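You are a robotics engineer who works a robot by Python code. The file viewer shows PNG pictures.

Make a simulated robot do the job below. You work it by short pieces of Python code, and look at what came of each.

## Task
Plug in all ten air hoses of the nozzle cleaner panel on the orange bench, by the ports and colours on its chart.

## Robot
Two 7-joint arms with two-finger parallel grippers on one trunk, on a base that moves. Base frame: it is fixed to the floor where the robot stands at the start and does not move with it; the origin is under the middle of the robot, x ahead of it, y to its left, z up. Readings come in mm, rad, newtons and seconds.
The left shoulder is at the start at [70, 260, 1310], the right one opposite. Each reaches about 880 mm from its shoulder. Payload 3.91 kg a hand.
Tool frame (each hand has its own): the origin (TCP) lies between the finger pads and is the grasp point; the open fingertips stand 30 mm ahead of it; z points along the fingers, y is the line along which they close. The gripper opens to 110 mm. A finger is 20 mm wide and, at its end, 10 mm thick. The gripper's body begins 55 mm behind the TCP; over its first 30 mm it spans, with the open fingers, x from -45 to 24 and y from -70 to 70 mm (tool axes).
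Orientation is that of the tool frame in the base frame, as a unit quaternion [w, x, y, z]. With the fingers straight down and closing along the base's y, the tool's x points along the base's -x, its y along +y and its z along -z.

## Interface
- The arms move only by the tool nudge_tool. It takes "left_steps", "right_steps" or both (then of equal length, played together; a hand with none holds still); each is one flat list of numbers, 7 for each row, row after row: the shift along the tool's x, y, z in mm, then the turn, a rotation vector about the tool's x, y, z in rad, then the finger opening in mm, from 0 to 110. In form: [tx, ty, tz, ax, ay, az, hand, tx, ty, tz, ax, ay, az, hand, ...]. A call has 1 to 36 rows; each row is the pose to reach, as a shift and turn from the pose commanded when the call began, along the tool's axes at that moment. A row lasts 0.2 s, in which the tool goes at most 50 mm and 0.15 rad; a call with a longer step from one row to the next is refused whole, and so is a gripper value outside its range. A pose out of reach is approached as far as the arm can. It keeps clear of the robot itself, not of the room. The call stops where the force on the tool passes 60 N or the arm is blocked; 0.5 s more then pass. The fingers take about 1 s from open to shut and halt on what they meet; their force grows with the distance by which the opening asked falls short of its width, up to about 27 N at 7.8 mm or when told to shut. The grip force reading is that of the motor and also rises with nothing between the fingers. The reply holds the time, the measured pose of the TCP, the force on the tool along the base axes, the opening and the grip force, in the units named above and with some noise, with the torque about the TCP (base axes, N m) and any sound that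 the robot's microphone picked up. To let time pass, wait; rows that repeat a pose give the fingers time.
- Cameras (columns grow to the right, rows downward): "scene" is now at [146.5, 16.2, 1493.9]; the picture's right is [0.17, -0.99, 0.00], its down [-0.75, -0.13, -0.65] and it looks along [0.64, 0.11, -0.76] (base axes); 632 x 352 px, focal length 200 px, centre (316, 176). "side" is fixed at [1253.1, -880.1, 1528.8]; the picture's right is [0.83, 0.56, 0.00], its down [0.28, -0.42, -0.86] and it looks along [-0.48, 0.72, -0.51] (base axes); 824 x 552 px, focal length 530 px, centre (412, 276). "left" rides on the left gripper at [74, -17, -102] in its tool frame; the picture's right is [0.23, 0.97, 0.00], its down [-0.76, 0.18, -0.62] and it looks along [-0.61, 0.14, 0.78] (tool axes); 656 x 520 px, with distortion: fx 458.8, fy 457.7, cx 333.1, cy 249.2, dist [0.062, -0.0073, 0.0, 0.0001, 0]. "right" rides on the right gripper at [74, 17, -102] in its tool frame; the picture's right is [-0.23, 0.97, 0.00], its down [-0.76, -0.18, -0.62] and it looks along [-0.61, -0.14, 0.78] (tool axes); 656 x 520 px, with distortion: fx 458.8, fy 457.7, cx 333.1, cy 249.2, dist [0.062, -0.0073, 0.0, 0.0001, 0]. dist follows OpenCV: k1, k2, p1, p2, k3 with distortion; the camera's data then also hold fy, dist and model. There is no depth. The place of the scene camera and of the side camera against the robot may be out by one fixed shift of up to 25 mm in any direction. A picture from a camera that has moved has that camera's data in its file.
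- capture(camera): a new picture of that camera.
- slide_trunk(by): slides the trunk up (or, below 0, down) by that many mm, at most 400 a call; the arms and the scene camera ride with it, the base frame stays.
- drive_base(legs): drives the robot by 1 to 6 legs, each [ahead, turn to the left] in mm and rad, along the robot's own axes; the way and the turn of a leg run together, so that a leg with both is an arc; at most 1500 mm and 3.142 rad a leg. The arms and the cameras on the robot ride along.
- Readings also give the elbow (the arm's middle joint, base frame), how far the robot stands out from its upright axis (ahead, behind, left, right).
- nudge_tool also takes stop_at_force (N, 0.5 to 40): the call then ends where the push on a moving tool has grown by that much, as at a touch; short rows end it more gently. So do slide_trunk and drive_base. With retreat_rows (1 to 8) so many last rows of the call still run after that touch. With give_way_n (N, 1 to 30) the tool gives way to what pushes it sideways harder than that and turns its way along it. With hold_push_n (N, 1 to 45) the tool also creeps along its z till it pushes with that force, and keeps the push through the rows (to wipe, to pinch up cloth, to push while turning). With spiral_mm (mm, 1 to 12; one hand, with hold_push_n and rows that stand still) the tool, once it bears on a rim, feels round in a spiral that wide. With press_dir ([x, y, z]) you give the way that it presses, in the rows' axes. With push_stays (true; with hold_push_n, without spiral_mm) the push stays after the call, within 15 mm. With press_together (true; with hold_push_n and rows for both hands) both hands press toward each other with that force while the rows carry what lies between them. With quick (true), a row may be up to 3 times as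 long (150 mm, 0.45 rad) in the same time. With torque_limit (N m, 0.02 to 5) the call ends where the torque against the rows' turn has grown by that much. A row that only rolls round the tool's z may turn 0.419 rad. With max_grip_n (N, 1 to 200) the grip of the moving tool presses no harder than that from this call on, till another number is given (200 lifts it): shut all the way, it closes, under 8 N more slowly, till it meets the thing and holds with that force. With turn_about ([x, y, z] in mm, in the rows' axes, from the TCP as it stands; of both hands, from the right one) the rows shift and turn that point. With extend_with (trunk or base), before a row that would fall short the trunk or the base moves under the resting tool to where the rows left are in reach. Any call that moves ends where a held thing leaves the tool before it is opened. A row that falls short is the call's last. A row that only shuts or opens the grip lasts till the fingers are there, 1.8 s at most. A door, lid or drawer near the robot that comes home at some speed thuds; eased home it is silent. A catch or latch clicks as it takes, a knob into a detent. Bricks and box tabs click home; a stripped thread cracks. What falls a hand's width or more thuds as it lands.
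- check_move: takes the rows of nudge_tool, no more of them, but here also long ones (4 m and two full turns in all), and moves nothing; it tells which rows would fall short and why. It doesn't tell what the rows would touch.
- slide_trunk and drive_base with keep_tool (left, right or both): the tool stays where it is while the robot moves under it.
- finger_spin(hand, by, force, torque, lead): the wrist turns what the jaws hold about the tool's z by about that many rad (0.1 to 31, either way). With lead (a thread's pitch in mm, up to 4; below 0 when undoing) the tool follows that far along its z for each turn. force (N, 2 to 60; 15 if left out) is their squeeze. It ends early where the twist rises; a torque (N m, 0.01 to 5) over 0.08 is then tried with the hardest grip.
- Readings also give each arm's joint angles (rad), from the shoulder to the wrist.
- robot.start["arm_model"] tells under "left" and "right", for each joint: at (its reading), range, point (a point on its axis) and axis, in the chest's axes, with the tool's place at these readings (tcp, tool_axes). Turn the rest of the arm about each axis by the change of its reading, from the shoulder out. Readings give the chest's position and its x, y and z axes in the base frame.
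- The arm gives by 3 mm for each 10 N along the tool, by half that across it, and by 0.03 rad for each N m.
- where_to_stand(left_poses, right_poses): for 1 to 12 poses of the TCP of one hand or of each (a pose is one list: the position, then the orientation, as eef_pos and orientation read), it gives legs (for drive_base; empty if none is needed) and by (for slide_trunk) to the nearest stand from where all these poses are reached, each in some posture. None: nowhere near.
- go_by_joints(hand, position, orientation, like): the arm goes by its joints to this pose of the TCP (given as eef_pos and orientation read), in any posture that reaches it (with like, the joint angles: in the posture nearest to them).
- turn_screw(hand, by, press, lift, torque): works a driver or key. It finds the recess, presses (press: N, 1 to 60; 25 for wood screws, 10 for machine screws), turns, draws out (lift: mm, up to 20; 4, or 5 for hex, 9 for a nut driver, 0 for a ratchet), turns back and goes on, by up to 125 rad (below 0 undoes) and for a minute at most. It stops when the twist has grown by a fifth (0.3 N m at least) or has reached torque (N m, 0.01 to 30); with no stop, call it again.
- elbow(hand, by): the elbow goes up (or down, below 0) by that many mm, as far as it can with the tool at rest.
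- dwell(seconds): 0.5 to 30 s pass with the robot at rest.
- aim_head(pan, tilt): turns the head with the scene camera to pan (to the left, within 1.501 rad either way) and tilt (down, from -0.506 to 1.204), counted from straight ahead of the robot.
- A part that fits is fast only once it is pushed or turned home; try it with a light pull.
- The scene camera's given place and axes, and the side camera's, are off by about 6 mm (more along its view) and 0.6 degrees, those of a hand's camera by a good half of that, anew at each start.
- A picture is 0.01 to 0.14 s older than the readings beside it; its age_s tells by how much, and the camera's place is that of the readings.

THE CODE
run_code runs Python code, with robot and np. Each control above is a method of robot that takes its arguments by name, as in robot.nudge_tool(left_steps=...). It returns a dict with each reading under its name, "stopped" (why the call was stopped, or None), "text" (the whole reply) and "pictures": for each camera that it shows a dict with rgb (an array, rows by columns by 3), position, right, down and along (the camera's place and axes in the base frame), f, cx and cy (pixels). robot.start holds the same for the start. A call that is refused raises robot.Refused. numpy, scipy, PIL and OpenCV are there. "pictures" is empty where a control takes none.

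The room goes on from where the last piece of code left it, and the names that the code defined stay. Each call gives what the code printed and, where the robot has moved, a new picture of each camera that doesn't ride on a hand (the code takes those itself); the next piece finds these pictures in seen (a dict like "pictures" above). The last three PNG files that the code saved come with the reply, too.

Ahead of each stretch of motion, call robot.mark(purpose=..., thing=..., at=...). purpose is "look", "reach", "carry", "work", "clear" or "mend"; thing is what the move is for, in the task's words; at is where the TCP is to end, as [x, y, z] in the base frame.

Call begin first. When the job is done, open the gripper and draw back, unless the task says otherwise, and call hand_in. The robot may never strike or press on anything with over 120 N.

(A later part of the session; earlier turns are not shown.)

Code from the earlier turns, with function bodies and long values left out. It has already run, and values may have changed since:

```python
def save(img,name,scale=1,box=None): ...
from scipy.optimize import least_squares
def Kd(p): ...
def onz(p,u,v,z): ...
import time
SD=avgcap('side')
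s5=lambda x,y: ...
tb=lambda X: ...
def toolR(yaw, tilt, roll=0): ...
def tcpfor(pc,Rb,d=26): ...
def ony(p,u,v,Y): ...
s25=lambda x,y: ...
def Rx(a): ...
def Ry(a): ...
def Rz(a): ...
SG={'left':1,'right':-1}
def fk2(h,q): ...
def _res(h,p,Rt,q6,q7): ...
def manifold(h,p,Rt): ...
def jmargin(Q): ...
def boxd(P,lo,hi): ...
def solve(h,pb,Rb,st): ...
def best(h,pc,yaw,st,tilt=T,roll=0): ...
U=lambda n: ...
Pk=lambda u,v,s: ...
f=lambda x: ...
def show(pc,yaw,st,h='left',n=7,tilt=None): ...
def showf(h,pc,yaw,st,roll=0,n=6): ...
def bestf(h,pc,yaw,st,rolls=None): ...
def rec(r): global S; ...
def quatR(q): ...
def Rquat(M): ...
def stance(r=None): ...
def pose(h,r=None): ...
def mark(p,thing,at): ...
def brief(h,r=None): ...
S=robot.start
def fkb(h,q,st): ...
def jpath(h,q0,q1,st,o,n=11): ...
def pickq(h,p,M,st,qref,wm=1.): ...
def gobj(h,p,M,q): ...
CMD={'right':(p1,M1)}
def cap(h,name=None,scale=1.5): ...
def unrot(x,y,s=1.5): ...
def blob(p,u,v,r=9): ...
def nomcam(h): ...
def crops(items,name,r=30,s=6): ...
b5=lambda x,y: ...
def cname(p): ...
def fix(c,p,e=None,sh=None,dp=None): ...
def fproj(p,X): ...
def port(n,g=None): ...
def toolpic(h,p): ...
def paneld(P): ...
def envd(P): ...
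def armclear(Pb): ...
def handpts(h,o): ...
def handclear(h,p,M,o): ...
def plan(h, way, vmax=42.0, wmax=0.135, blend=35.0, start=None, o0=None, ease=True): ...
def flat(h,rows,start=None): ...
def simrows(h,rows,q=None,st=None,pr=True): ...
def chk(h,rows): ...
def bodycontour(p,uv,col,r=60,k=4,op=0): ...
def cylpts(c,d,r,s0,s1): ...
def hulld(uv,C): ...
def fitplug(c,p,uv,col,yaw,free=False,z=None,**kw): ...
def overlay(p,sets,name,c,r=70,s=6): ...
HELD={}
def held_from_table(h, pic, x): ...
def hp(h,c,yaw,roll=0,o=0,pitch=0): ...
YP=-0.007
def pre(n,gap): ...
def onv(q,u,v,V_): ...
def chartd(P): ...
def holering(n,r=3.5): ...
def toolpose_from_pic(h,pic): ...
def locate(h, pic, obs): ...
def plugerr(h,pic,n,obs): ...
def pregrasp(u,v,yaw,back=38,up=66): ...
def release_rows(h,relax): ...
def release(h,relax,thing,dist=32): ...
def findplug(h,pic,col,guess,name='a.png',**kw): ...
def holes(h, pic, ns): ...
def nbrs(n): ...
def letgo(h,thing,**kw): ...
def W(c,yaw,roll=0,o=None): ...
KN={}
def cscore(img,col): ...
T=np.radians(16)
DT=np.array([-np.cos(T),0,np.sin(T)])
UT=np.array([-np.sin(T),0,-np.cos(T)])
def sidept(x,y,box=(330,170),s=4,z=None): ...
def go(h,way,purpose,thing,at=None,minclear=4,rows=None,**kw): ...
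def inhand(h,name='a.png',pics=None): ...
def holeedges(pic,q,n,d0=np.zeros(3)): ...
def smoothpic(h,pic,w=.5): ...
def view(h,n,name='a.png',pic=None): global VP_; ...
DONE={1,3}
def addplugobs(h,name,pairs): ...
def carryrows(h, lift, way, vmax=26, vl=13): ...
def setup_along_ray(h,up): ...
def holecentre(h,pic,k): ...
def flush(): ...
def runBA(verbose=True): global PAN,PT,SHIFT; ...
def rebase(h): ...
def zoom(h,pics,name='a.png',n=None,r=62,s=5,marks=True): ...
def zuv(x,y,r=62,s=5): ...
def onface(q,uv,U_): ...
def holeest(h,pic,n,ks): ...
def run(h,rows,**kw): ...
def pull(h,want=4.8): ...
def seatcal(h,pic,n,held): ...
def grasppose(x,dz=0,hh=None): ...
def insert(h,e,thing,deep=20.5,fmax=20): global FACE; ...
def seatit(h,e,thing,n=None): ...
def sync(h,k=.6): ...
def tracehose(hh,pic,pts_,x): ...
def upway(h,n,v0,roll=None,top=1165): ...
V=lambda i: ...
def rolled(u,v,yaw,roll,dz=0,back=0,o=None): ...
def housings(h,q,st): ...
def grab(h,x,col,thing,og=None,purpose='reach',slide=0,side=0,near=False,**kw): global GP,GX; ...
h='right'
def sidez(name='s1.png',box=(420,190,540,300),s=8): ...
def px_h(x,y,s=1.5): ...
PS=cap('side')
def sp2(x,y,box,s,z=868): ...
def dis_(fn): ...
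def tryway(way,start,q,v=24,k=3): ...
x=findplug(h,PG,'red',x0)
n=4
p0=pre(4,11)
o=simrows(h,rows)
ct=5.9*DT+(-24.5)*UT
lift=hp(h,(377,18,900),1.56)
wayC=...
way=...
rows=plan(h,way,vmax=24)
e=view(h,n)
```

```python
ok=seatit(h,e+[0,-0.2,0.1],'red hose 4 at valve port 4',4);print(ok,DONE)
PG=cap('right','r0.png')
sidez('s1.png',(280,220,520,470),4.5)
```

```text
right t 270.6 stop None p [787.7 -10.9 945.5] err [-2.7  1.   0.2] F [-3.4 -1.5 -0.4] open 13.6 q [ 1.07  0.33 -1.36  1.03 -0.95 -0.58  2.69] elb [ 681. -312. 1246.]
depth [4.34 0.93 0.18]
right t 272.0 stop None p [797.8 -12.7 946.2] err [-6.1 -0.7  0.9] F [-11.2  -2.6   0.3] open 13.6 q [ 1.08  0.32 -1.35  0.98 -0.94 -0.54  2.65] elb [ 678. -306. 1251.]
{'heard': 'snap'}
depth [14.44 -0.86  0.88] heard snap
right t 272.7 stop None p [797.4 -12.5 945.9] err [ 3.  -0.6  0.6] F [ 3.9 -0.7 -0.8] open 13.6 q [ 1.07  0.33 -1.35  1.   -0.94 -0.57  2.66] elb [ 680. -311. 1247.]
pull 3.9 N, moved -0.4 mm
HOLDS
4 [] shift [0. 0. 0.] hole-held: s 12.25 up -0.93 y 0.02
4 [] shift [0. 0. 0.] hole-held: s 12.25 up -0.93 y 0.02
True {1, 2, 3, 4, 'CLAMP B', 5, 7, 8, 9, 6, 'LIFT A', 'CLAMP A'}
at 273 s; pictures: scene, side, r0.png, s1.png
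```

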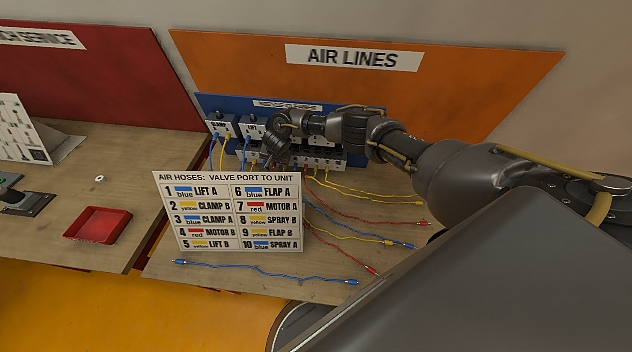

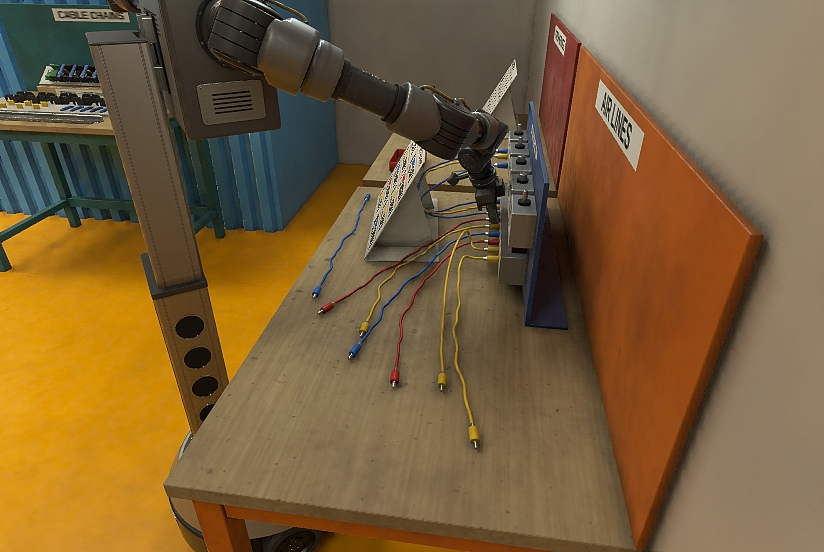

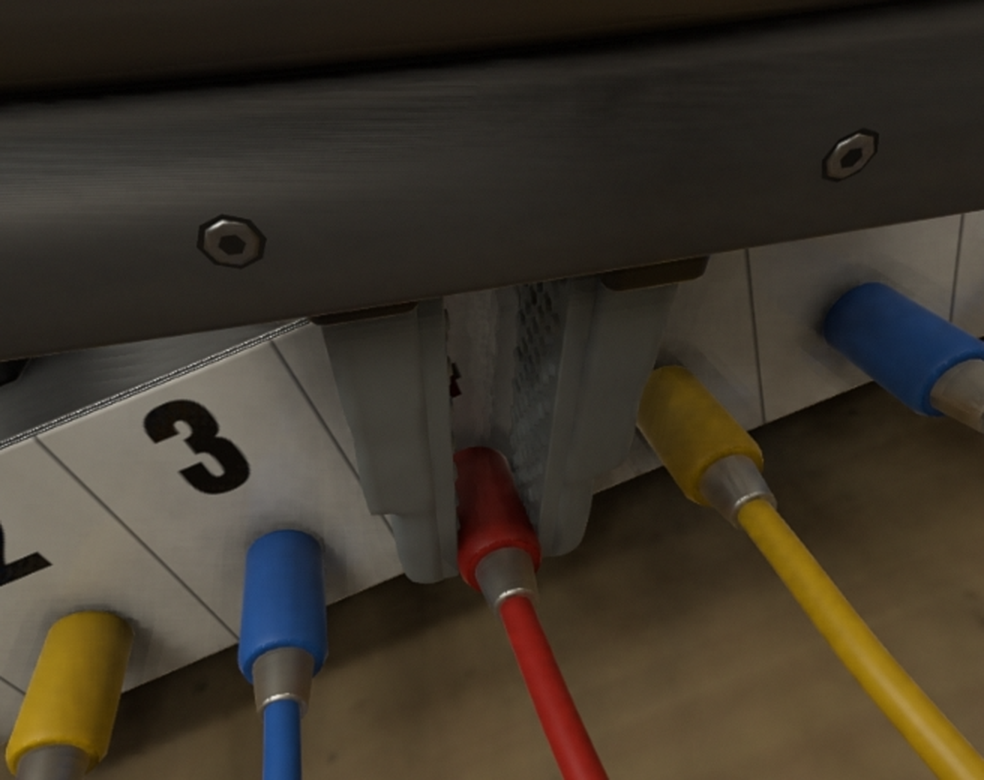

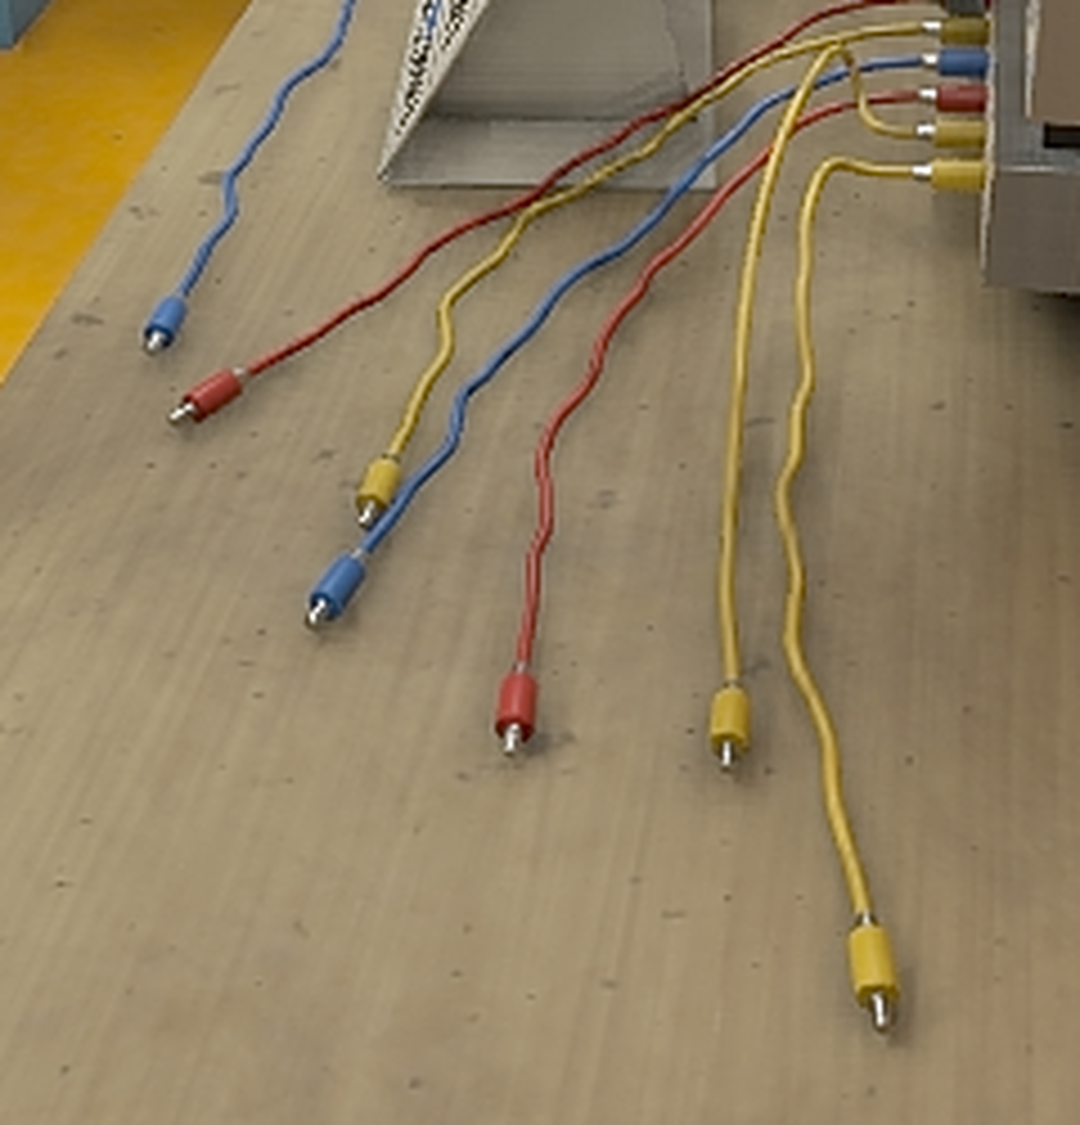

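```python
ims=[robot.capture(camera='side')['pictures']['side']['rgb'].astype(float) for _ in range(6)];Anow=np.mean(ims,0)
print(type(SD),type(s5),type(PS))
A0=robot.start['pictures']['side']['rgb'].astype(float)
box=(350,110,460,275)
both=np.concatenate([A0[box[1]:box[3],box[0]:box[2]],Anow[box[1]:box[3],box[0]:box[2]]],1)
save((255*(both/255)**0.7).astype(np.uint8),'c.png',6)
for nm_,(p1_,p2_) in {'blue1 R':((165,318),(195,280)),'red1 R':((212,395),(262,365)),'yel1 R':((378,482),(408,428)),'blue2 R':((337,585),(378,530)),'red2 R':((516,702),(524,640)),'yel3 R':((731,715),(729,650)),'yel4 R':((874,960),(858,890))}.items():
    a_=sidept(*p1_,(280,220),4.5);b_=sidept(*p2_,(280,220),4.5)
    KN[nm_]=np.array([a_[0],a_[1]-4,np.arctan2(*(a_-b_)[[1,0]])]);print(nm_,KN[nm_])
print(pose('left'),S['left_joint angles'])
print(dis_(bestf));print(dis_(upway))
```

```text
<class 'dict'> <class 'function'> <class 'dict'>
blue1 R [ 404.47 -347.42   -1.69]
red1 R [ 448.06 -412.03   -2.1 ]
yel1 R [ 544.02 -470.15   -1.67]
blue2 R [ 543.11 -546.57   -1.79]
red2 R [ 633.18 -609.75   -1.48]
yel3 R [ 720.69 -604.78   -1.45]
yel4 R [ 783.8  -726.45   -1.35]
(array([ -19.18,  394.65, 1231.3 ]), array([[-0.55, -0.79,  0.28],
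       [-0.79,  0.6 ,  0.13],
       [-0.27, -0.15, -0.95]])) [1.365, 1.946, -1.211, 1.995, -1.381, 0.185, 1.953]
rolls to L3 yaw 0 bool(!= to L1 0, to L2 -0.35 SG h * rolls ;
 -9, None, None bb ;
 rolls to L7 ro ;
 toolR yaw T ro CALL Rb ;
 solve h tcpfor pc, Rb CALL Rb, st CALL Q, P ;
 C ;
 len Q CALL 0 bool(== to L5 to L4 Q None None 2 0.6 < Q None None 6 -0.6 > & Q None None 4 0.3 < & Q None None 1 1.6 < & ok ;
 np where|self ok np minimum|self jmargin Q CALL C 100 / CALL -9 CALL sco, sco ;
 argmax|self CALL i ;
 sco, i bb 0 bool(> to L6 to L4 sco, i Q, i ro bb ;
 to L4 ;
 bb ;

port n CALL 1 vn, roll ;
 to L1 -0.15 SG h * to L2 roll ro ;
 hp h 770 vn 2 SG h * - 1100 -0.05 SG h * ro CALL hp h pre n 11 CALL 0 -2.5 SG h * 0 + YP ro CALL ;
at 273 s; pictures: c.png
```

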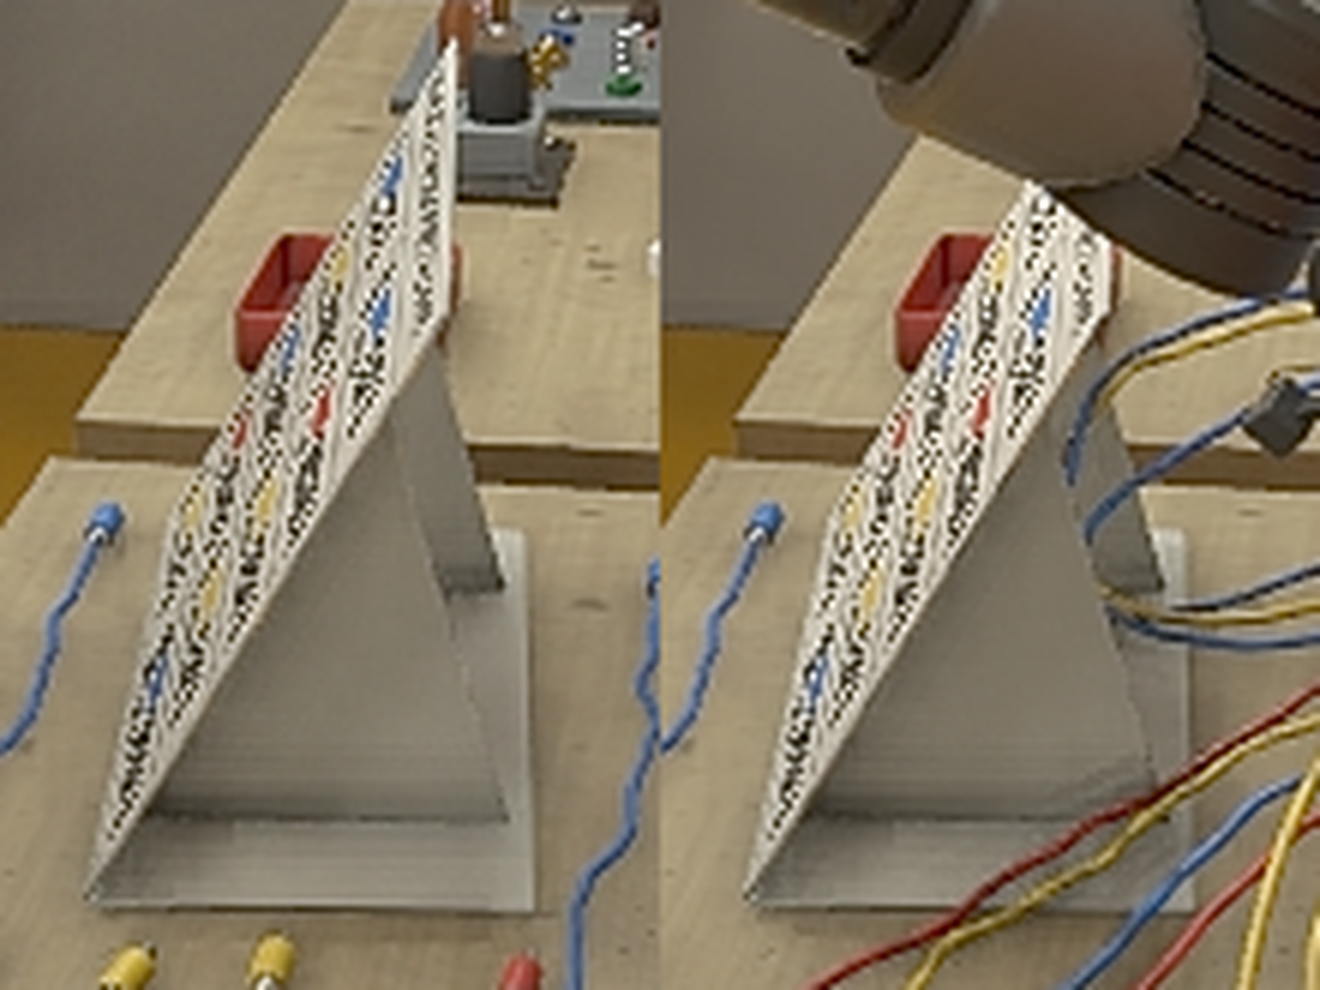

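```python
def U_(nm_): 
    P_=port(nm_); return ((P_[0]-13.5,P_[1],P_[2]),0)
tk1={'red1':((448,-412,880),-2.1),'MOT B':U_('MOTOR B'),'yel1':((544,-470,880),-1.67),'LIFT B':U_('LIFT B'),'red2':((633,-610,880),-1.48),'MOT A':U_('MOTOR A'),'blue1':((404,-347,880),-1.69),'V10':V(10),
     'yel3':((721,-605,880),-1.45),'SPR B':U_('SPRAY B'),'blue2':((543,-547,880),-1.79),'FLAP A':U_('FLAP A'),'yel4':((784,-726,880),-1.35),'FLAP B':U_('FLAP B')}
print(list(tk1))
t0=time.time()
for st_ in [(152,-276,-0.45,1422),(152,-276,-0.6,1422),(152,-276,-0.8,1422),(220,-320,-0.6,1422),(220,-330,-0.8,1422),(200,-380,-0.6,1422),(250,-380,-0.8,1422),(250,-380,-0.6,1422)]:
    print(st_,' '.join('%5.2f'%bestf('left',np.array(a,float),b,st_)[0] for a,b in tk1.values()),round(time.time()-t0))
```

```text
['red1', 'MOT B', 'yel1', 'LIFT B', 'red2', 'MOT A', 'blue1', 'V10', 'yel3', 'SPR B', 'blue2', 'FLAP A', 'yel4', 'FLAP B']
(152, -276, -0.45, 1422)  0.54  0.49  0.57  0.64  0.16  0.60  0.36  0.39 -9.00  0.32  0.39  0.24 -9.00  0.25 0
(152, -276, -0.6, 1422)  0.56  0.53  0.64 -9.00  0.42  0.58  0.32  0.39  0.34  0.30  0.56  0.18 -9.00  0.18 0
(152, -276, -0.8, 1422)  0.46 -9.00  0.65 -9.00  0.67 -9.00  0.29  0.39  0.70  0.30  0.64  0.14 -9.00  0.10 0
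(220, -320, -0.6, 1422)  0.44  0.40  0.56 -9.00  0.52 -9.00  0.30  0.33  0.57  0.22  0.56  0.03 -9.00  0.08 1
(220, -330, -0.8, 1422)  0.33 -9.00  0.45 -9.00  0.65 -9.00  0.24  0.33  0.65 -9.00  0.60 -9.00  0.47 -9.00 1
(200, -380, -0.6, 1422)  0.34 -9.00  0.51 -9.00  0.65 -9.00 -9.00  0.39  0.67  0.42  0.58  0.23  0.25  0.12 1
(250, -380, -0.8, 1422)  0.25 -9.00  0.31 -9.00  0.53 -9.00 -9.00  0.38  0.47 -9.00  0.37 -9.00  0.67 -9.00 1
(250, -380, -0.6, 1422)  0.31 -9.00  0.43 -9.00  0.61 -9.00  0.16  0.34  0.60  0.05  0.59  0.06  0.33 -9.00 1
at 273 s; pictures: none, as the robot has not moved
```

```python
g1=['red1','MOT B','yel1','LIFT B','red2','MOT A','blue1','V10'];g2=['yel3','SPR B','blue2','FLAP A','yel4','FLAP B']
def sc_(st_,keys,hh='left'):
    return [bestf(hh,np.array(tk1[k][0],float),tk1[k][1],st_,rolls=((0,) if tk1[k][1]!=0 else (-0.15*SG[hh],-0.3*SG[hh])))[0] for k in keys]
res=[]
for u_ in (100,150,200,250):
  for v_ in (-280,-350,-420,-500,-580):
    for hd_ in (-0.2,-0.35,-0.5,-0.65,-0.8):
      for z_ in (1422,1350):
        st_=(u_,v_,hd_,z_)
        res.append((st_,sc_(st_,g1),sc_(st_,g2)))
for key in (1,2):
    for r_ in sorted(res,key=lambda r_:-min(r_[key]))[:10]: print(r_[0],np.round(r_[1],2),np.round(r_[2],2))
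    print()
for k in g1+g2: print(k,bestf('left',np.array(tk1[k][0],float),tk1[k][1],(152,-276,-0.52,1422),rolls=((0,) if tk1[k][1]!=0 else (-0.15,-0.3))))
```

```text
(100, -500, -0.2, 1422) [0.56 0.61 0.67 0.54 0.49 0.61 0.38 0.41] [ 0.29  0.65  0.62  0.61 -9.    0.54]
(100, -280, -0.65, 1422) [0.61 0.58 0.67 0.42 0.5  0.65 0.37 0.41] [ 0.35  0.36  0.64  0.27 -9.    0.24]
(100, -420, -0.35, 1422) [0.45 0.63 0.64 0.65 0.48 0.67 0.36 0.41] [ 0.3   0.56  0.63  0.48 -9.    0.43]
(100, -350, -0.5, 1422) [0.54 0.66 0.65 0.65 0.49 0.65 0.34 0.41] [ 0.34  0.48  0.64  0.37 -9.    0.34]
(100, -580, -0.5, 1422) [0.38 0.64 0.53 0.41 0.73 0.64 0.32 0.41] [0.72 0.66 0.59 0.67 0.62 0.63]
(100, -500, -0.35, 1422) [0.47 0.63 0.69 0.6  0.65 0.63 0.31 0.41] [ 0.61  0.65  0.64  0.57 -9.    0.52]
(250, -350, -0.35, 1422) [0.49 0.44 0.54 0.45 0.31 0.5  0.32 0.34] [ 0.31  0.18  0.4   0.05 -9.    0.09]
(150, -580, -0.2, 1422) [0.41 0.6  0.59 0.55 0.65 0.6  0.3  0.41] [ 0.65  0.64  0.63  0.63 -9.    0.58]
(150, -420, -0.2, 1422) [0.49 0.65 0.62 0.65 0.3  0.67 0.35 0.41] [ 0.15  0.54  0.48  0.45 -9.    0.4 ]
(150, -500, -0.2, 1422) [0.46 0.66 0.63 0.61 0.52 0.64 0.3  0.41] [ 0.45  0.63  0.62  0.54 -9.    0.48]

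(100, -580, -0.5, 1422) [0.38 0.64 0.53 0.41 0.73 0.64 0.32 0.41] [0.72 0.66 0.59 0.67 0.62 0.63]
(100, -500, -0.65, 1422) [ 0.34 -9.    0.49  0.44  0.71 -9.    0.24  0.41] [0.74 0.5  0.59 0.6  0.59 0.52]
(150, -580, -0.5, 1422) [0.3  0.38 0.42 0.77 0.69 0.42 0.27 0.41] [0.71 0.56 0.49 0.64 0.69 0.56]
(200, -580, -0.35, 1422) [ 0.26  0.65  0.39  0.6   0.64  0.59 -9.    0.41] [0.69 0.64 0.47 0.6  0.56 0.51]
(150, -580, -0.35, 1422) [0.34 0.65 0.5  0.58 0.69 0.62 0.27 0.41] [0.67 0.64 0.58 0.64 0.44 0.57]
(150, -500, -0.5, 1422) [ 0.3   0.46  0.47  0.44  0.67  0.41 -9.    0.41] [0.68 0.66 0.59 0.49 0.44 0.43]
(100, -580, -0.35, 1350) [-9.    0.46  0.43  0.21  0.6   0.42  0.11  0.41] [0.6  0.51 0.51 0.54 0.41 0.53]
(100, -580, -0.5, 1350) [0.15 0.33 0.33 0.27 0.64 0.34 0.09 0.41] [0.63 0.43 0.39 0.46 0.63 0.49]
(250, -580, -0.35, 1422) [-9.    0.25  0.3   0.38  0.61 -9.   -9.    0.41] [0.68 0.59 0.39 0.47 0.59 0.43]
(100, -500, -0.5, 1350) [-9.    0.43  0.38  0.35  0.58  0.36  0.04  0.41] [0.6  0.47 0.51 0.48 0.43 0.39]

red1 (np.float64(0.5147095287106563), array([ 1.06,  0.26, -1.94,  1.86, -0.88, -0.59,  1.38]), 0)
MOT B (np.float64(0.48197000000000045), array([ 0.98,  1.34, -1.25,  1.87, -0.95, -0.26,  2.52]), -0.3)
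yel1 (np.float64(0.6096453282210221), array([ 1.12,  0.24, -1.87,  1.61, -0.86, -0.49,  1.62]), 0)
LIFT B (np.float64(0.7219700000000007), array([-0.07,  1.58, -0.36,  1.75, -0.74, -0.01,  2.28]), -0.3)
red2 (np.float64(0.2868314527757673), array([ 0.98, -0.11, -1.29,  0.69, -0.97, -0.5 ,  1.08]), 0)
MOT A (np.float64(0.5437265954713126), array([ 1.47,  1.44, -1.87,  1.85, -0.77, -0.15,  2.46]), -0.3)
blue1 (np.float64(0.37650454012761303), array([ 1.07,  0.23, -2.19,  2.1 , -0.8 , -0.93,  1.98]), 0)
V10 (np.float64(0.39320849871828656), array([ 0.86,  0.85, -1.27,  1.59, -0.85, -0.54,  2.52]), -0.3)
yel3 (np.float64(0.18351404468520524), array([ 0.88, -0.22, -0.35,  0.36, -0.49, -0.95, -0.08]), 0)
SPR B (np.float64(0.2547660429187728), array([ 0.98,  1.02, -1.09,  1.83, -1.21, -0.45,  2.72]), -0.3)
blue2 (np.float64(0.47164484813058105), array([ 1.02,  0.08, -1.63,  1.29, -0.99, -0.45,  1.32]), 0)
FLAP A (np.float64(0.18197000000000063), array([ 1.07,  0.82, -1.14,  1.73, -1.28, -0.52,  2.82]), -0.3)
yel4 (-9, None, None)
FLAP B (np.float64(0.20012534647217795), array([ 0.45, -0.11,  0.21,  1.75, -0.04, -1.81,  0.42]), -0.3)
at 273 s; pictures: none, as the robot has not moved
```

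```python
def allsol(hh,pc,yaw,st_,ro=0):
    Rb=toolR(yaw,T,ro);Q,P_,C_=solve(hh,tcpfor(np.array(pc,float),Rb),Rb,st_)
    if len(Q)==0: return None
    sco=np.minimum(jmargin(Q),C_/100);out=[]
    for sel in ((Q[:,6]>0),(Q[:,6]<=0)):
        ok_=sel&(Q[:,2]<0.6)&(Q[:,4]<0.3)&(Q[:,1]<1.6)
        if ok_.any():
            i=np.argmax(np.where(ok_,sco,-9));out.append((round(float(sco[i]),2),np.round(Q[i],2)))
        else: out.append(None)
    return out
for st_ in [(100,-500,-0.35,1422),(100,-560,-0.5,1422),(100,-420,-0.35,1422)]:
    for pc_,yw in [((398,225,880),1.5),((410,50,880),1.6),((420,-30,880),1.8),((420,-100,880),2.1),((420,-200,880),2.5)]:
        print(st_,pc_,yw,allsol('left',pc_,yw,st_))
print(S['stands out'])
```

```text
(100, -500, -0.35, 1422) (398, 225, 880) 1.5 [(0.11, array([-1.04,  0.95,  0.59,  1.28, -0.83, -0.38,  2.58])), (0.12, array([-0.95,  1.55, -0.65,  1.37, -0.04, -0.08, -2.88]))]
(100, -500, -0.35, 1422) (410, 50, 880) 1.6 [None, (0.36, array([-0.76,  1.52, -0.51,  1.88, -0.46, -0.58, -2.64]))]
(100, -500, -0.35, 1422) (420, -30, 880) 1.8 [None, (0.53, array([-0.13,  1.39, -0.88,  1.98, -0.91, -0.7 , -2.19]))]
(100, -500, -0.35, 1422) (420, -100, 880) 2.1 [(0.17, array([-0.45,  0.09,  0.51,  2.07,  0.14, -1.83,  1.86])), (0.38, array([ 0.61,  1.27, -1.6 ,  2.04, -1.08, -0.64, -1.56]))]
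(100, -500, -0.35, 1422) (420, -200, 880) 2.5 [(0.02, array([-0.38,  0.06,  0.32,  2.11,  0.03, -1.99,  2.52])), (0.43, array([ 1.07,  0.99, -2.12,  2.08, -1.02, -0.5 , -0.84]))]
(100, -560, -0.5, 1422) (398, 225, 880) 1.5 [(0.07, array([-1.08,  0.91,  0.58,  0.86, -0.74, -0.07,  2.4 ])), (0.29, array([-0.86,  1.36, -1.05,  0.97,  0.25,  0.17, -2.7 ]))]
(100, -560, -0.5, 1422) (410, 50, 880) 1.6 [None, None]
(100, -560, -0.5, 1422) (420, -30, 880) 1.8 [None, (0.1, array([-1.06,  0.81,  0.55,  1.82, -1.13, -0.75, -2.82]))]
(100, -560, -0.5, 1422) (420, -100, 880) 2.1 [None, (0.53, array([-0.36,  1.49, -0.91,  1.98, -0.64, -0.57, -1.86]))]
(100, -560, -0.5, 1422) (420, -200, 880) 2.5 [None, (0.44, array([ 0.37,  1.35, -1.46,  2.07, -0.93, -0.55, -1.17]))]
(100, -420, -0.35, 1422) (398, 225, 880) 1.5 [(0.11, array([-1.04,  0.88,  0.6 ,  1.59, -0.92, -0.6 ,  2.76])), None]
(100, -420, -0.35, 1422) (410, 50, 880) 1.6 [None, (0.49, array([-0.51,  1.34, -0.49,  2.02, -0.87, -0.8 , -2.46]))]
(100, -420, -0.35, 1422) (420, -30, 880) 1.8 [(0.26, array([-0.5 ,  0.08,  0.47,  2.12,  0.08, -1.75,  1.68])), (0.42, array([ 0.77,  1.22, -1.84,  2.09, -1.04, -0.77, -1.74]))]
(100, -420, -0.35, 1422) (420, -100, 880) 2.1 [(0.11, array([-0.46,  0.12,  0.28,  2.14,  0.01, -1.89,  2.22])), (0.33, array([ 1.11,  0.95, -2.24,  2.12, -1.02, -0.62, -1.14]))]
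(100, -420, -0.35, 1422) (420, -200, 880) 2.5 [None, (0.31, array([ 1.19,  0.71, -2.26,  2.09, -1.  , -0.45, -0.55]))]
[701.0, 284.0, 700.0, 431.0]
at 273 s; pictures: none, as the robot has not moved
```

```python
save(robot.start['pictures']['scene']['rgb'],'a.png',2)
save(robot.start['pictures']['side']['rgb'],'b.png',1.4)
PS=cap('side')
for px in [(220,237),(5,270),(283,231),(338,163),(210,545),(640,552),(0,552),(0,400)]:
    print(px,np.round(tb(onz(PS,*px,0))))
print(robot.start['pictures'].keys())
save(robot.start['pictures']['right']['rgb'],'c.png',1.2)
```

```text
(220, 237) [-928. 1539.    0.]
(5, 270) [-1963.   952.     0.]
(283, 231) [-555. 1685.    0.]
(338, 163) [-563. 3087.    0.]
(210, 545) [   4. -458.    0.]
(640, 552) [1297. -289.    0.]
(0, 552) [-612. -572.    0.]
(0, 400) [-1134.     3.     0.]
dict_keys(['scene', 'right', 'left', 'side'])
at 273 s; pictures: a.png, b.png, c.png
```

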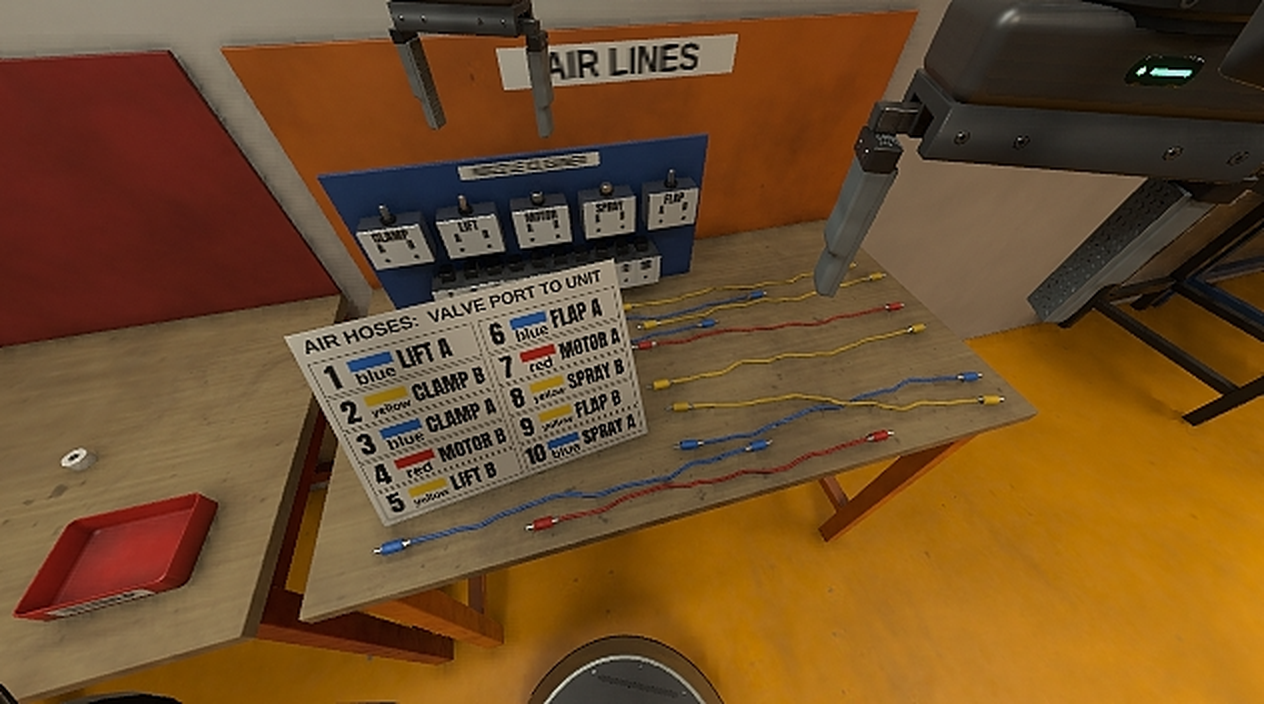

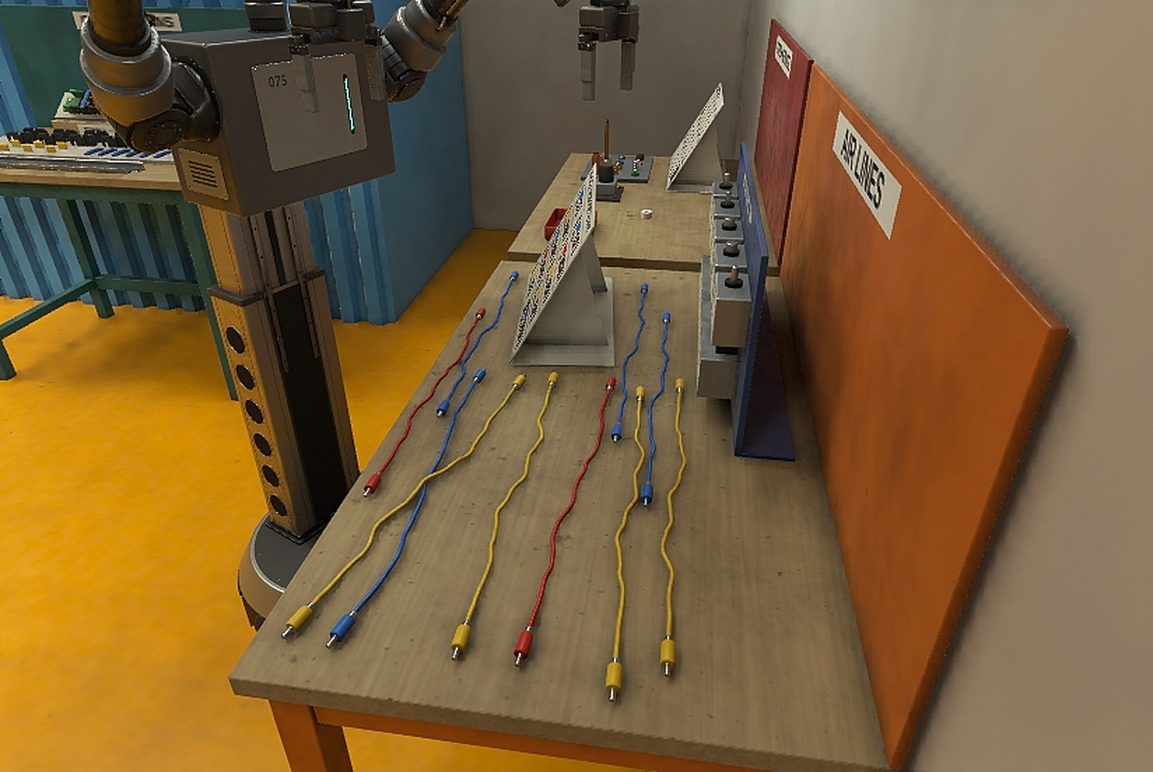

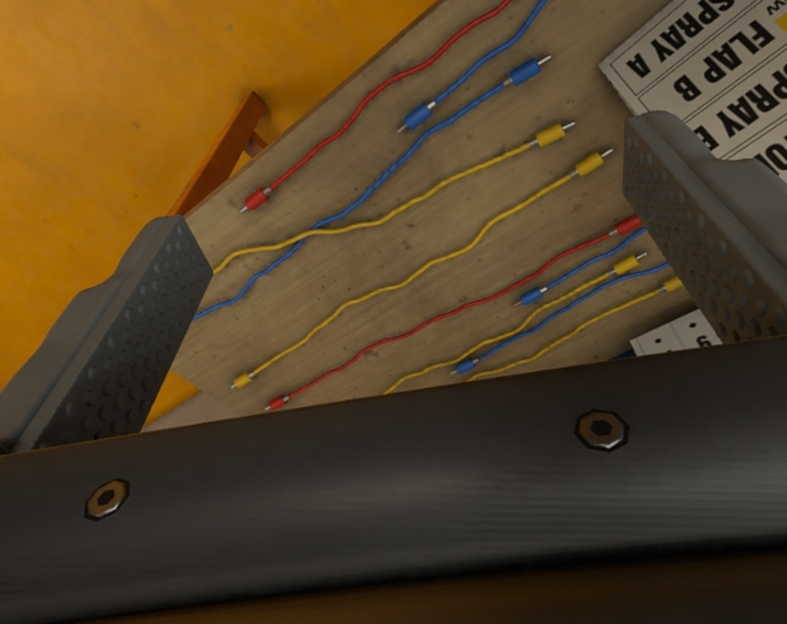

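```python
letgo(h,'red hose 4 at valve port 4'); sync(h)
way=[W((768,-40,1000),0.4,0.27),W((752,-150,1015),0.8,0.25),W((700,-260,1020),1.0,0.15),W((610,-345,1015),1.1,0.1)]
r=go(h,way,'clear','right hand, away from the panel')
sync(h)
def arc(s_,d,t):
    u_,v_,a=s_
    if abs(t)<1e-6: return np.array([u_+d*np.cos(a),v_+d*np.sin(a),a])
    R_=d/t; return np.array([u_+R_*(np.sin(a+t)-np.sin(a)),v_-R_*(np.cos(a+t)-np.cos(a)),a+t])
s0_=np.array(stance()[:3]);tgt=np.array([100,-505,-0.36]);print(s0_)
for t1 in (0.2,0.0,-0.1,-0.2,-0.4):
    t2=tgt[2]-s0_[2]-t1
    sol=least_squares(lambda d:(arc(arc(s0_,d[0],t1),d[1],t2)-tgt)[:2],[-300,200])
    print(t1,round(t2,2),sol.x,arc(s0_,sol.x[0],t1))
sol=least_squares(lambda d:(arc(arc(arc(s0_,d[0],0),0,d[2]),d[1],0)-tgt)*[1,1,300],[-300,200,-1]);print(sol.x)
```

```text
right t 274.6 stop None p [787.  -19.8 975. ] err [-0.8  0.2  0. ] F [-0.6  0.4  1.2] open 26.7 q [ 1.09  0.38 -1.31  1.15 -1.05 -0.63  2.76] elb [ 690. -325. 1254.]
sim rows 13 ok True minmargin 0.09 clear arm/chart/panel/table [60. 20. 11. 86.] qend [ 0.89  1.3  -1.39  2.43 -1.05 -0.53  2.05] elb [ 666. -653. 1341.]
right t 277.8 stop None p [ 609.2 -353.4 1039.6] err [ 0.3 -0.8 -0.3] F [0.7 0.6 0.4] open 28.7 q [ 0.83  1.3  -1.33  2.43 -1.06 -0.53  2.04] elb [ 666. -656. 1339.]
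[ 150.63 -274.28    0.66]
0.2 -1.22 [-432.14  287.58] [-161.58 -572.03    0.86]
0.0 -1.02 [-450.98  322.52] [-205.17 -551.39    0.66]
-0.1 -0.92 [-459.27  338.73] [-225.2  -537.91    0.56]
-0.2 -0.82 [-466.8   354.12] [-243.79 -522.5     0.46]
-0.4 -0.62 [-479.61  382.49] [-275.9  -486.51    0.26]
[-274.05  176.93   -1.02]
at 278 s; pictures: scene, side
```

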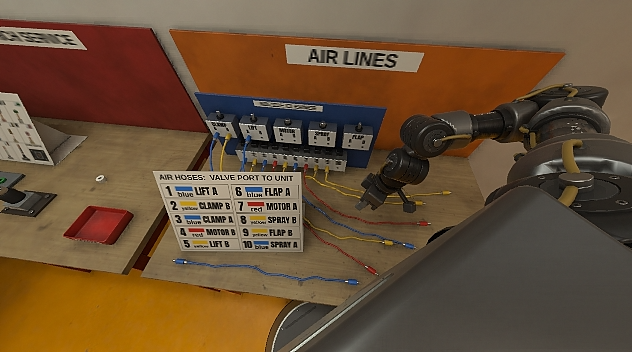

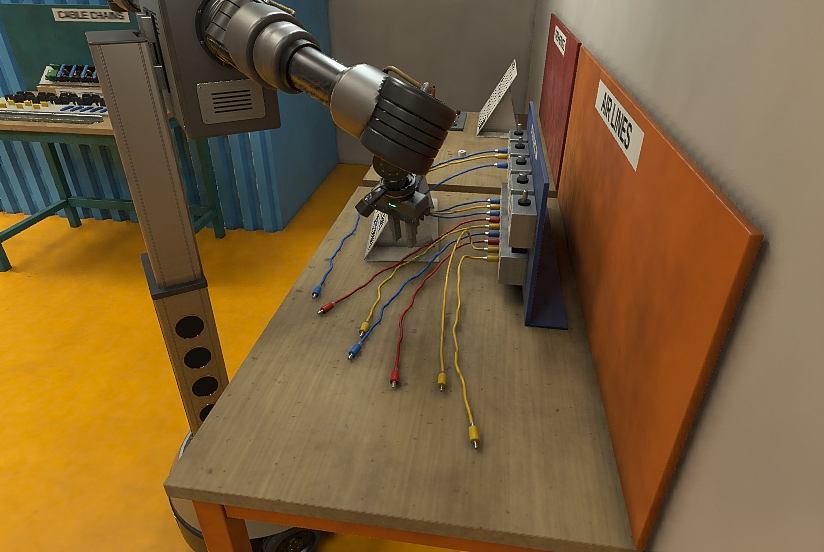

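```python
print(S['head pan, tilt'])
x0=KN['red1 R']
mark('reach','red hose 4, free end',[x0[0],x0[1],891])
r=robot.drive_base(legs=[[-274,0],[0,-1.02],[177,0]]);rec(r);print(r['stopped'],stance())
r=robot.aim_head(pan=0.42,tilt=S['head pan, tilt'][1]);rec(r)
for k in CMD:CMD[k]=pose(k)
print(pose('left'),S['left_joint angles'],pose('right')[0])
```

```text
[-0.55, 0.949]
None (np.float64(99.27275783332918), np.float64(-506.9503817457535), np.float64(-0.3582692772851994), np.float64(1420.2))
(array([ 580.21,   -9.46, 1230.9 ]), array([[-0.96,  0.1 ,  0.25],
       [ 0.06,  0.98, -0.17],
       [-0.27, -0.15, -0.95]])) [1.363, 1.946, -1.215, 1.995, -1.375, 0.185, 1.953] [ 274.22 -938.29 1040.  ]
at 286 s; pictures: scene, side
```

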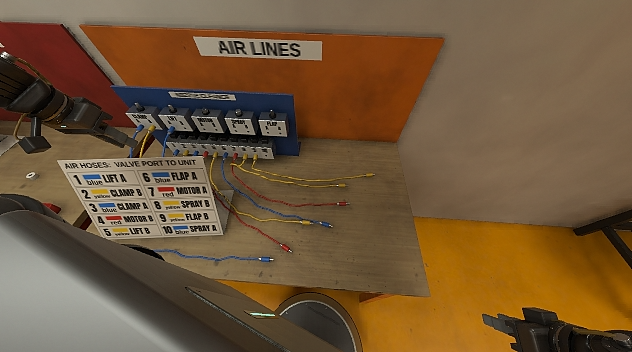

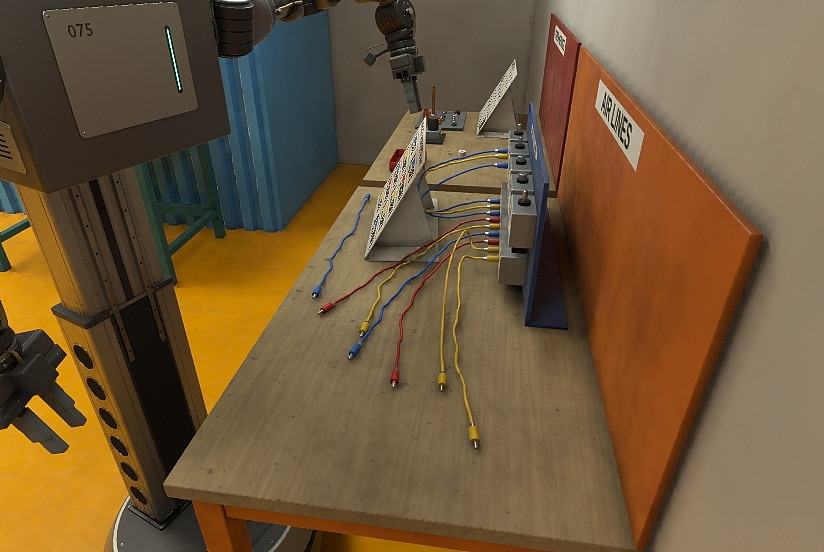

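```python
h='left';x0=KN['red1 R']
wayA=[W((640,-150,1200),-0.55,-0.15),W((650,-300,1110),-1.2,-0.1),W((560,-365,985),-1.8,-0.05),pregrasp(*x0,back=30,up=52)]
rowsA=plan(h,wayA)
def showsim(rows,q=None,k=3):
    o=simrows(h,rows,q=q)
    for i,oo in enumerate(o):
        if i%k==0 or i==len(o)-1 or not oo[1]: print(i,np.round(rows[i][0]),np.round(oo[0],2),oo[1],np.round(oo[2:]))
    return o
o=showsim(rowsA);chk(h,rowsA)
pg,Mg=grasppose(x0)
o2=simrows(h,plan(h,[(pg,Mg,29)],start=wayA[-1][:2]),q=o[-1][0]);qG=o2[-1][0]
n='MOTOR B';vn=port(n)[1];print(port(n))
wayC=[hp(h,(450,-408,900),-2.1),hp(h,(520,-410,985),-1.85,-0.05,0,0.1),hp(h,(640,-370,1090),-1.4,-0.1,0,0.1),hp(h,(735,-260,1160),-0.9,-0.15,0,0.05),hp(h,(760,vn-45,1155),-0.35,-0.15)]+upway(h,n,0)
o3=tryway(wayC,(pg,Mg),qG)
```

```text
sim rows 17 ok True minmargin 0.02 clear arm/chart/panel/table [ 80.  52. 143.  52.] qend [ 0.82  0.93 -1.51  2.15 -1.06 -0.49  0.81] elb [ 530.  -86. 1249.]
0 [ 588.  -28. 1230.] [ 1.36  1.91 -1.2   2.01 -1.38  0.19  1.95] True [181.  73. 235. 335.]
3 [ 634. -142. 1222.] [ 1.35  1.62 -1.14  2.06 -1.44  0.18  1.88] True [127.  65. 185. 327.]
6 [ 644. -234. 1170.] [ 1.28  1.39 -1.21  2.08 -1.37  0.08  1.69] True [126.  75. 156. 276.]
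9 [ 629. -308. 1105.] [ 1.19  1.19 -1.28  2.06 -1.31 -0.03  1.42] True [107.  67. 148. 212.]
12 [ 571. -351. 1023.] [ 1.03  1.06 -1.39  2.08 -1.2  -0.2   1.11] True [ 94.  71. 188. 130.]
15 [ 477. -378.  950.] [ 0.84  0.94 -1.5   2.15 -1.08 -0.46  0.84] True [ 81. 103. 276.  59.]
16 [ 467. -380.  943.] [ 0.82  0.93 -1.51  2.15 -1.06 -0.49  0.81] True [ 80. 106. 286.  52.]
every row is in reach
sim rows 3 ok True minmargin 0.40 clear arm/chart/panel/table [ 69. 110. 290.  -0.] qend [ 0.72  0.82 -1.53  2.01 -0.96 -0.56  0.71] elb [ 521. -113. 1209.]
[ 826.89  -94.92 1045.11]
sim rows 31 ok True minmargin 0.05 clear arm/chart/panel/table [71. 36. 26. 11.] qend [ 1.1   1.33 -1.3   1.39 -1.05 -0.04  1.96] elb [ 487.   11. 1373.]
0 [ 453. -404.  903.] [ 0.74  0.83 -1.53  2.04 -0.99 -0.56  0.75] True [ 71. 123. 300.  11.]
3 [ 486. -400.  963.] [ 0.86  0.91 -1.47  2.15 -1.08 -0.42  0.94] True [ 76. 119. 266.  71.]
6 [ 532. -396. 1016.] [ 0.97  0.99 -1.39  2.15 -1.12 -0.25  1.1 ] True [ 89. 111. 222. 124.]
9 [ 582. -379. 1062.] [ 1.07  1.06 -1.33  2.12 -1.17 -0.12  1.26] True [100.  96. 183. 170.]
12 [ 632. -360. 1107.] [ 1.18  1.11 -1.27  2.04 -1.24 -0.02  1.39] True [103.  88. 146. 214.]
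15 [ 675. -317. 1141.] [ 1.25  1.18 -1.23  1.93 -1.3   0.06  1.47] True [105.  87. 119. 249.]
18 [ 716. -268. 1172.] [ 1.32  1.22 -1.21  1.78 -1.38  0.11  1.53] True [123. 108. 101. 280.]
21 [ 740. -205. 1183.] [ 1.34  1.29 -1.2   1.67 -1.41  0.09  1.64] True [126. 121.  80. 290.]
24 [ 752. -137. 1175.] [ 1.32  1.37 -1.21  1.58 -1.38  0.04  1.8 ] True [127. 116.  66. 283.]
27 [ 763.  -96. 1121.] [ 1.19  1.39 -1.26  1.5  -1.19 -0.03  1.97] True [121.  67.  42. 229.]
30 [ 780.  -93. 1070.] [ 1.1   1.33 -1.3   1.39 -1.05 -0.04  1.96] True [111.  36.  26. 178.]
at 286 s; pictures: scene, side
```

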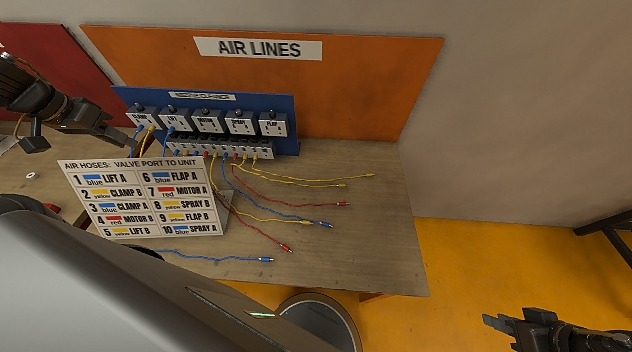

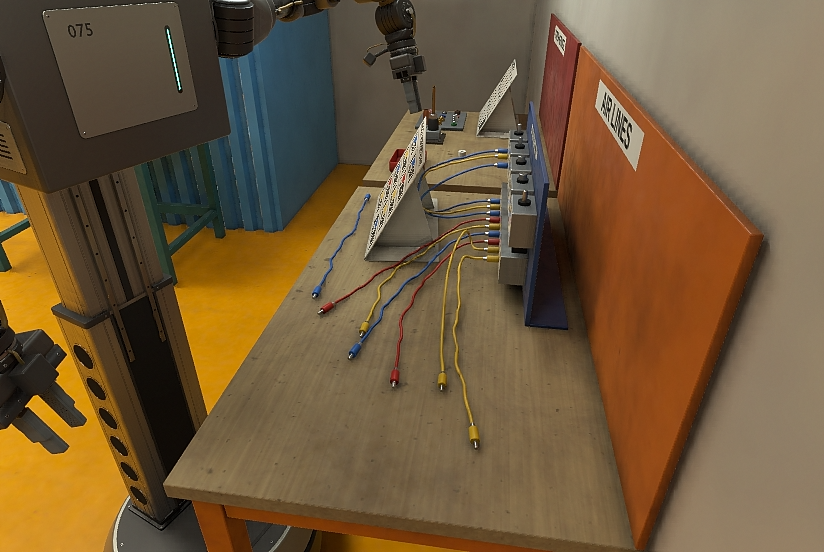

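```python
r=go(h,wayA,'reach','red hose 4, free end',rows=rowsA)
sync(h)
YT=.40
PG=cap(h,'r0.png')
x=findplug(h,PG,'red',x0);print(x)
```

```text
sim rows 17 ok True minmargin 0.02 clear arm/chart/panel/table [ 80.  52. 143.  52.] qend [ 0.82  0.93 -1.51  2.15 -1.06 -0.49  0.81] elb [ 530.  -86. 1249.]
left t 289.5 stop None p [ 466.2 -381.9  942.1] err [-0.6 -2.  -1.2] F [ 0.7 -0.4 -0.3] open 28.2 q [ 0.81  0.92 -1.51  2.15 -1.06 -0.49  0.81] elb [ 529.  -86. 1249.]
plug [ 446.77 -405.88   -2.05] rms 0.47
[ 446.77 -405.88   -2.05]
at 290 s; pictures: scene, side, r0.png, a.png
```

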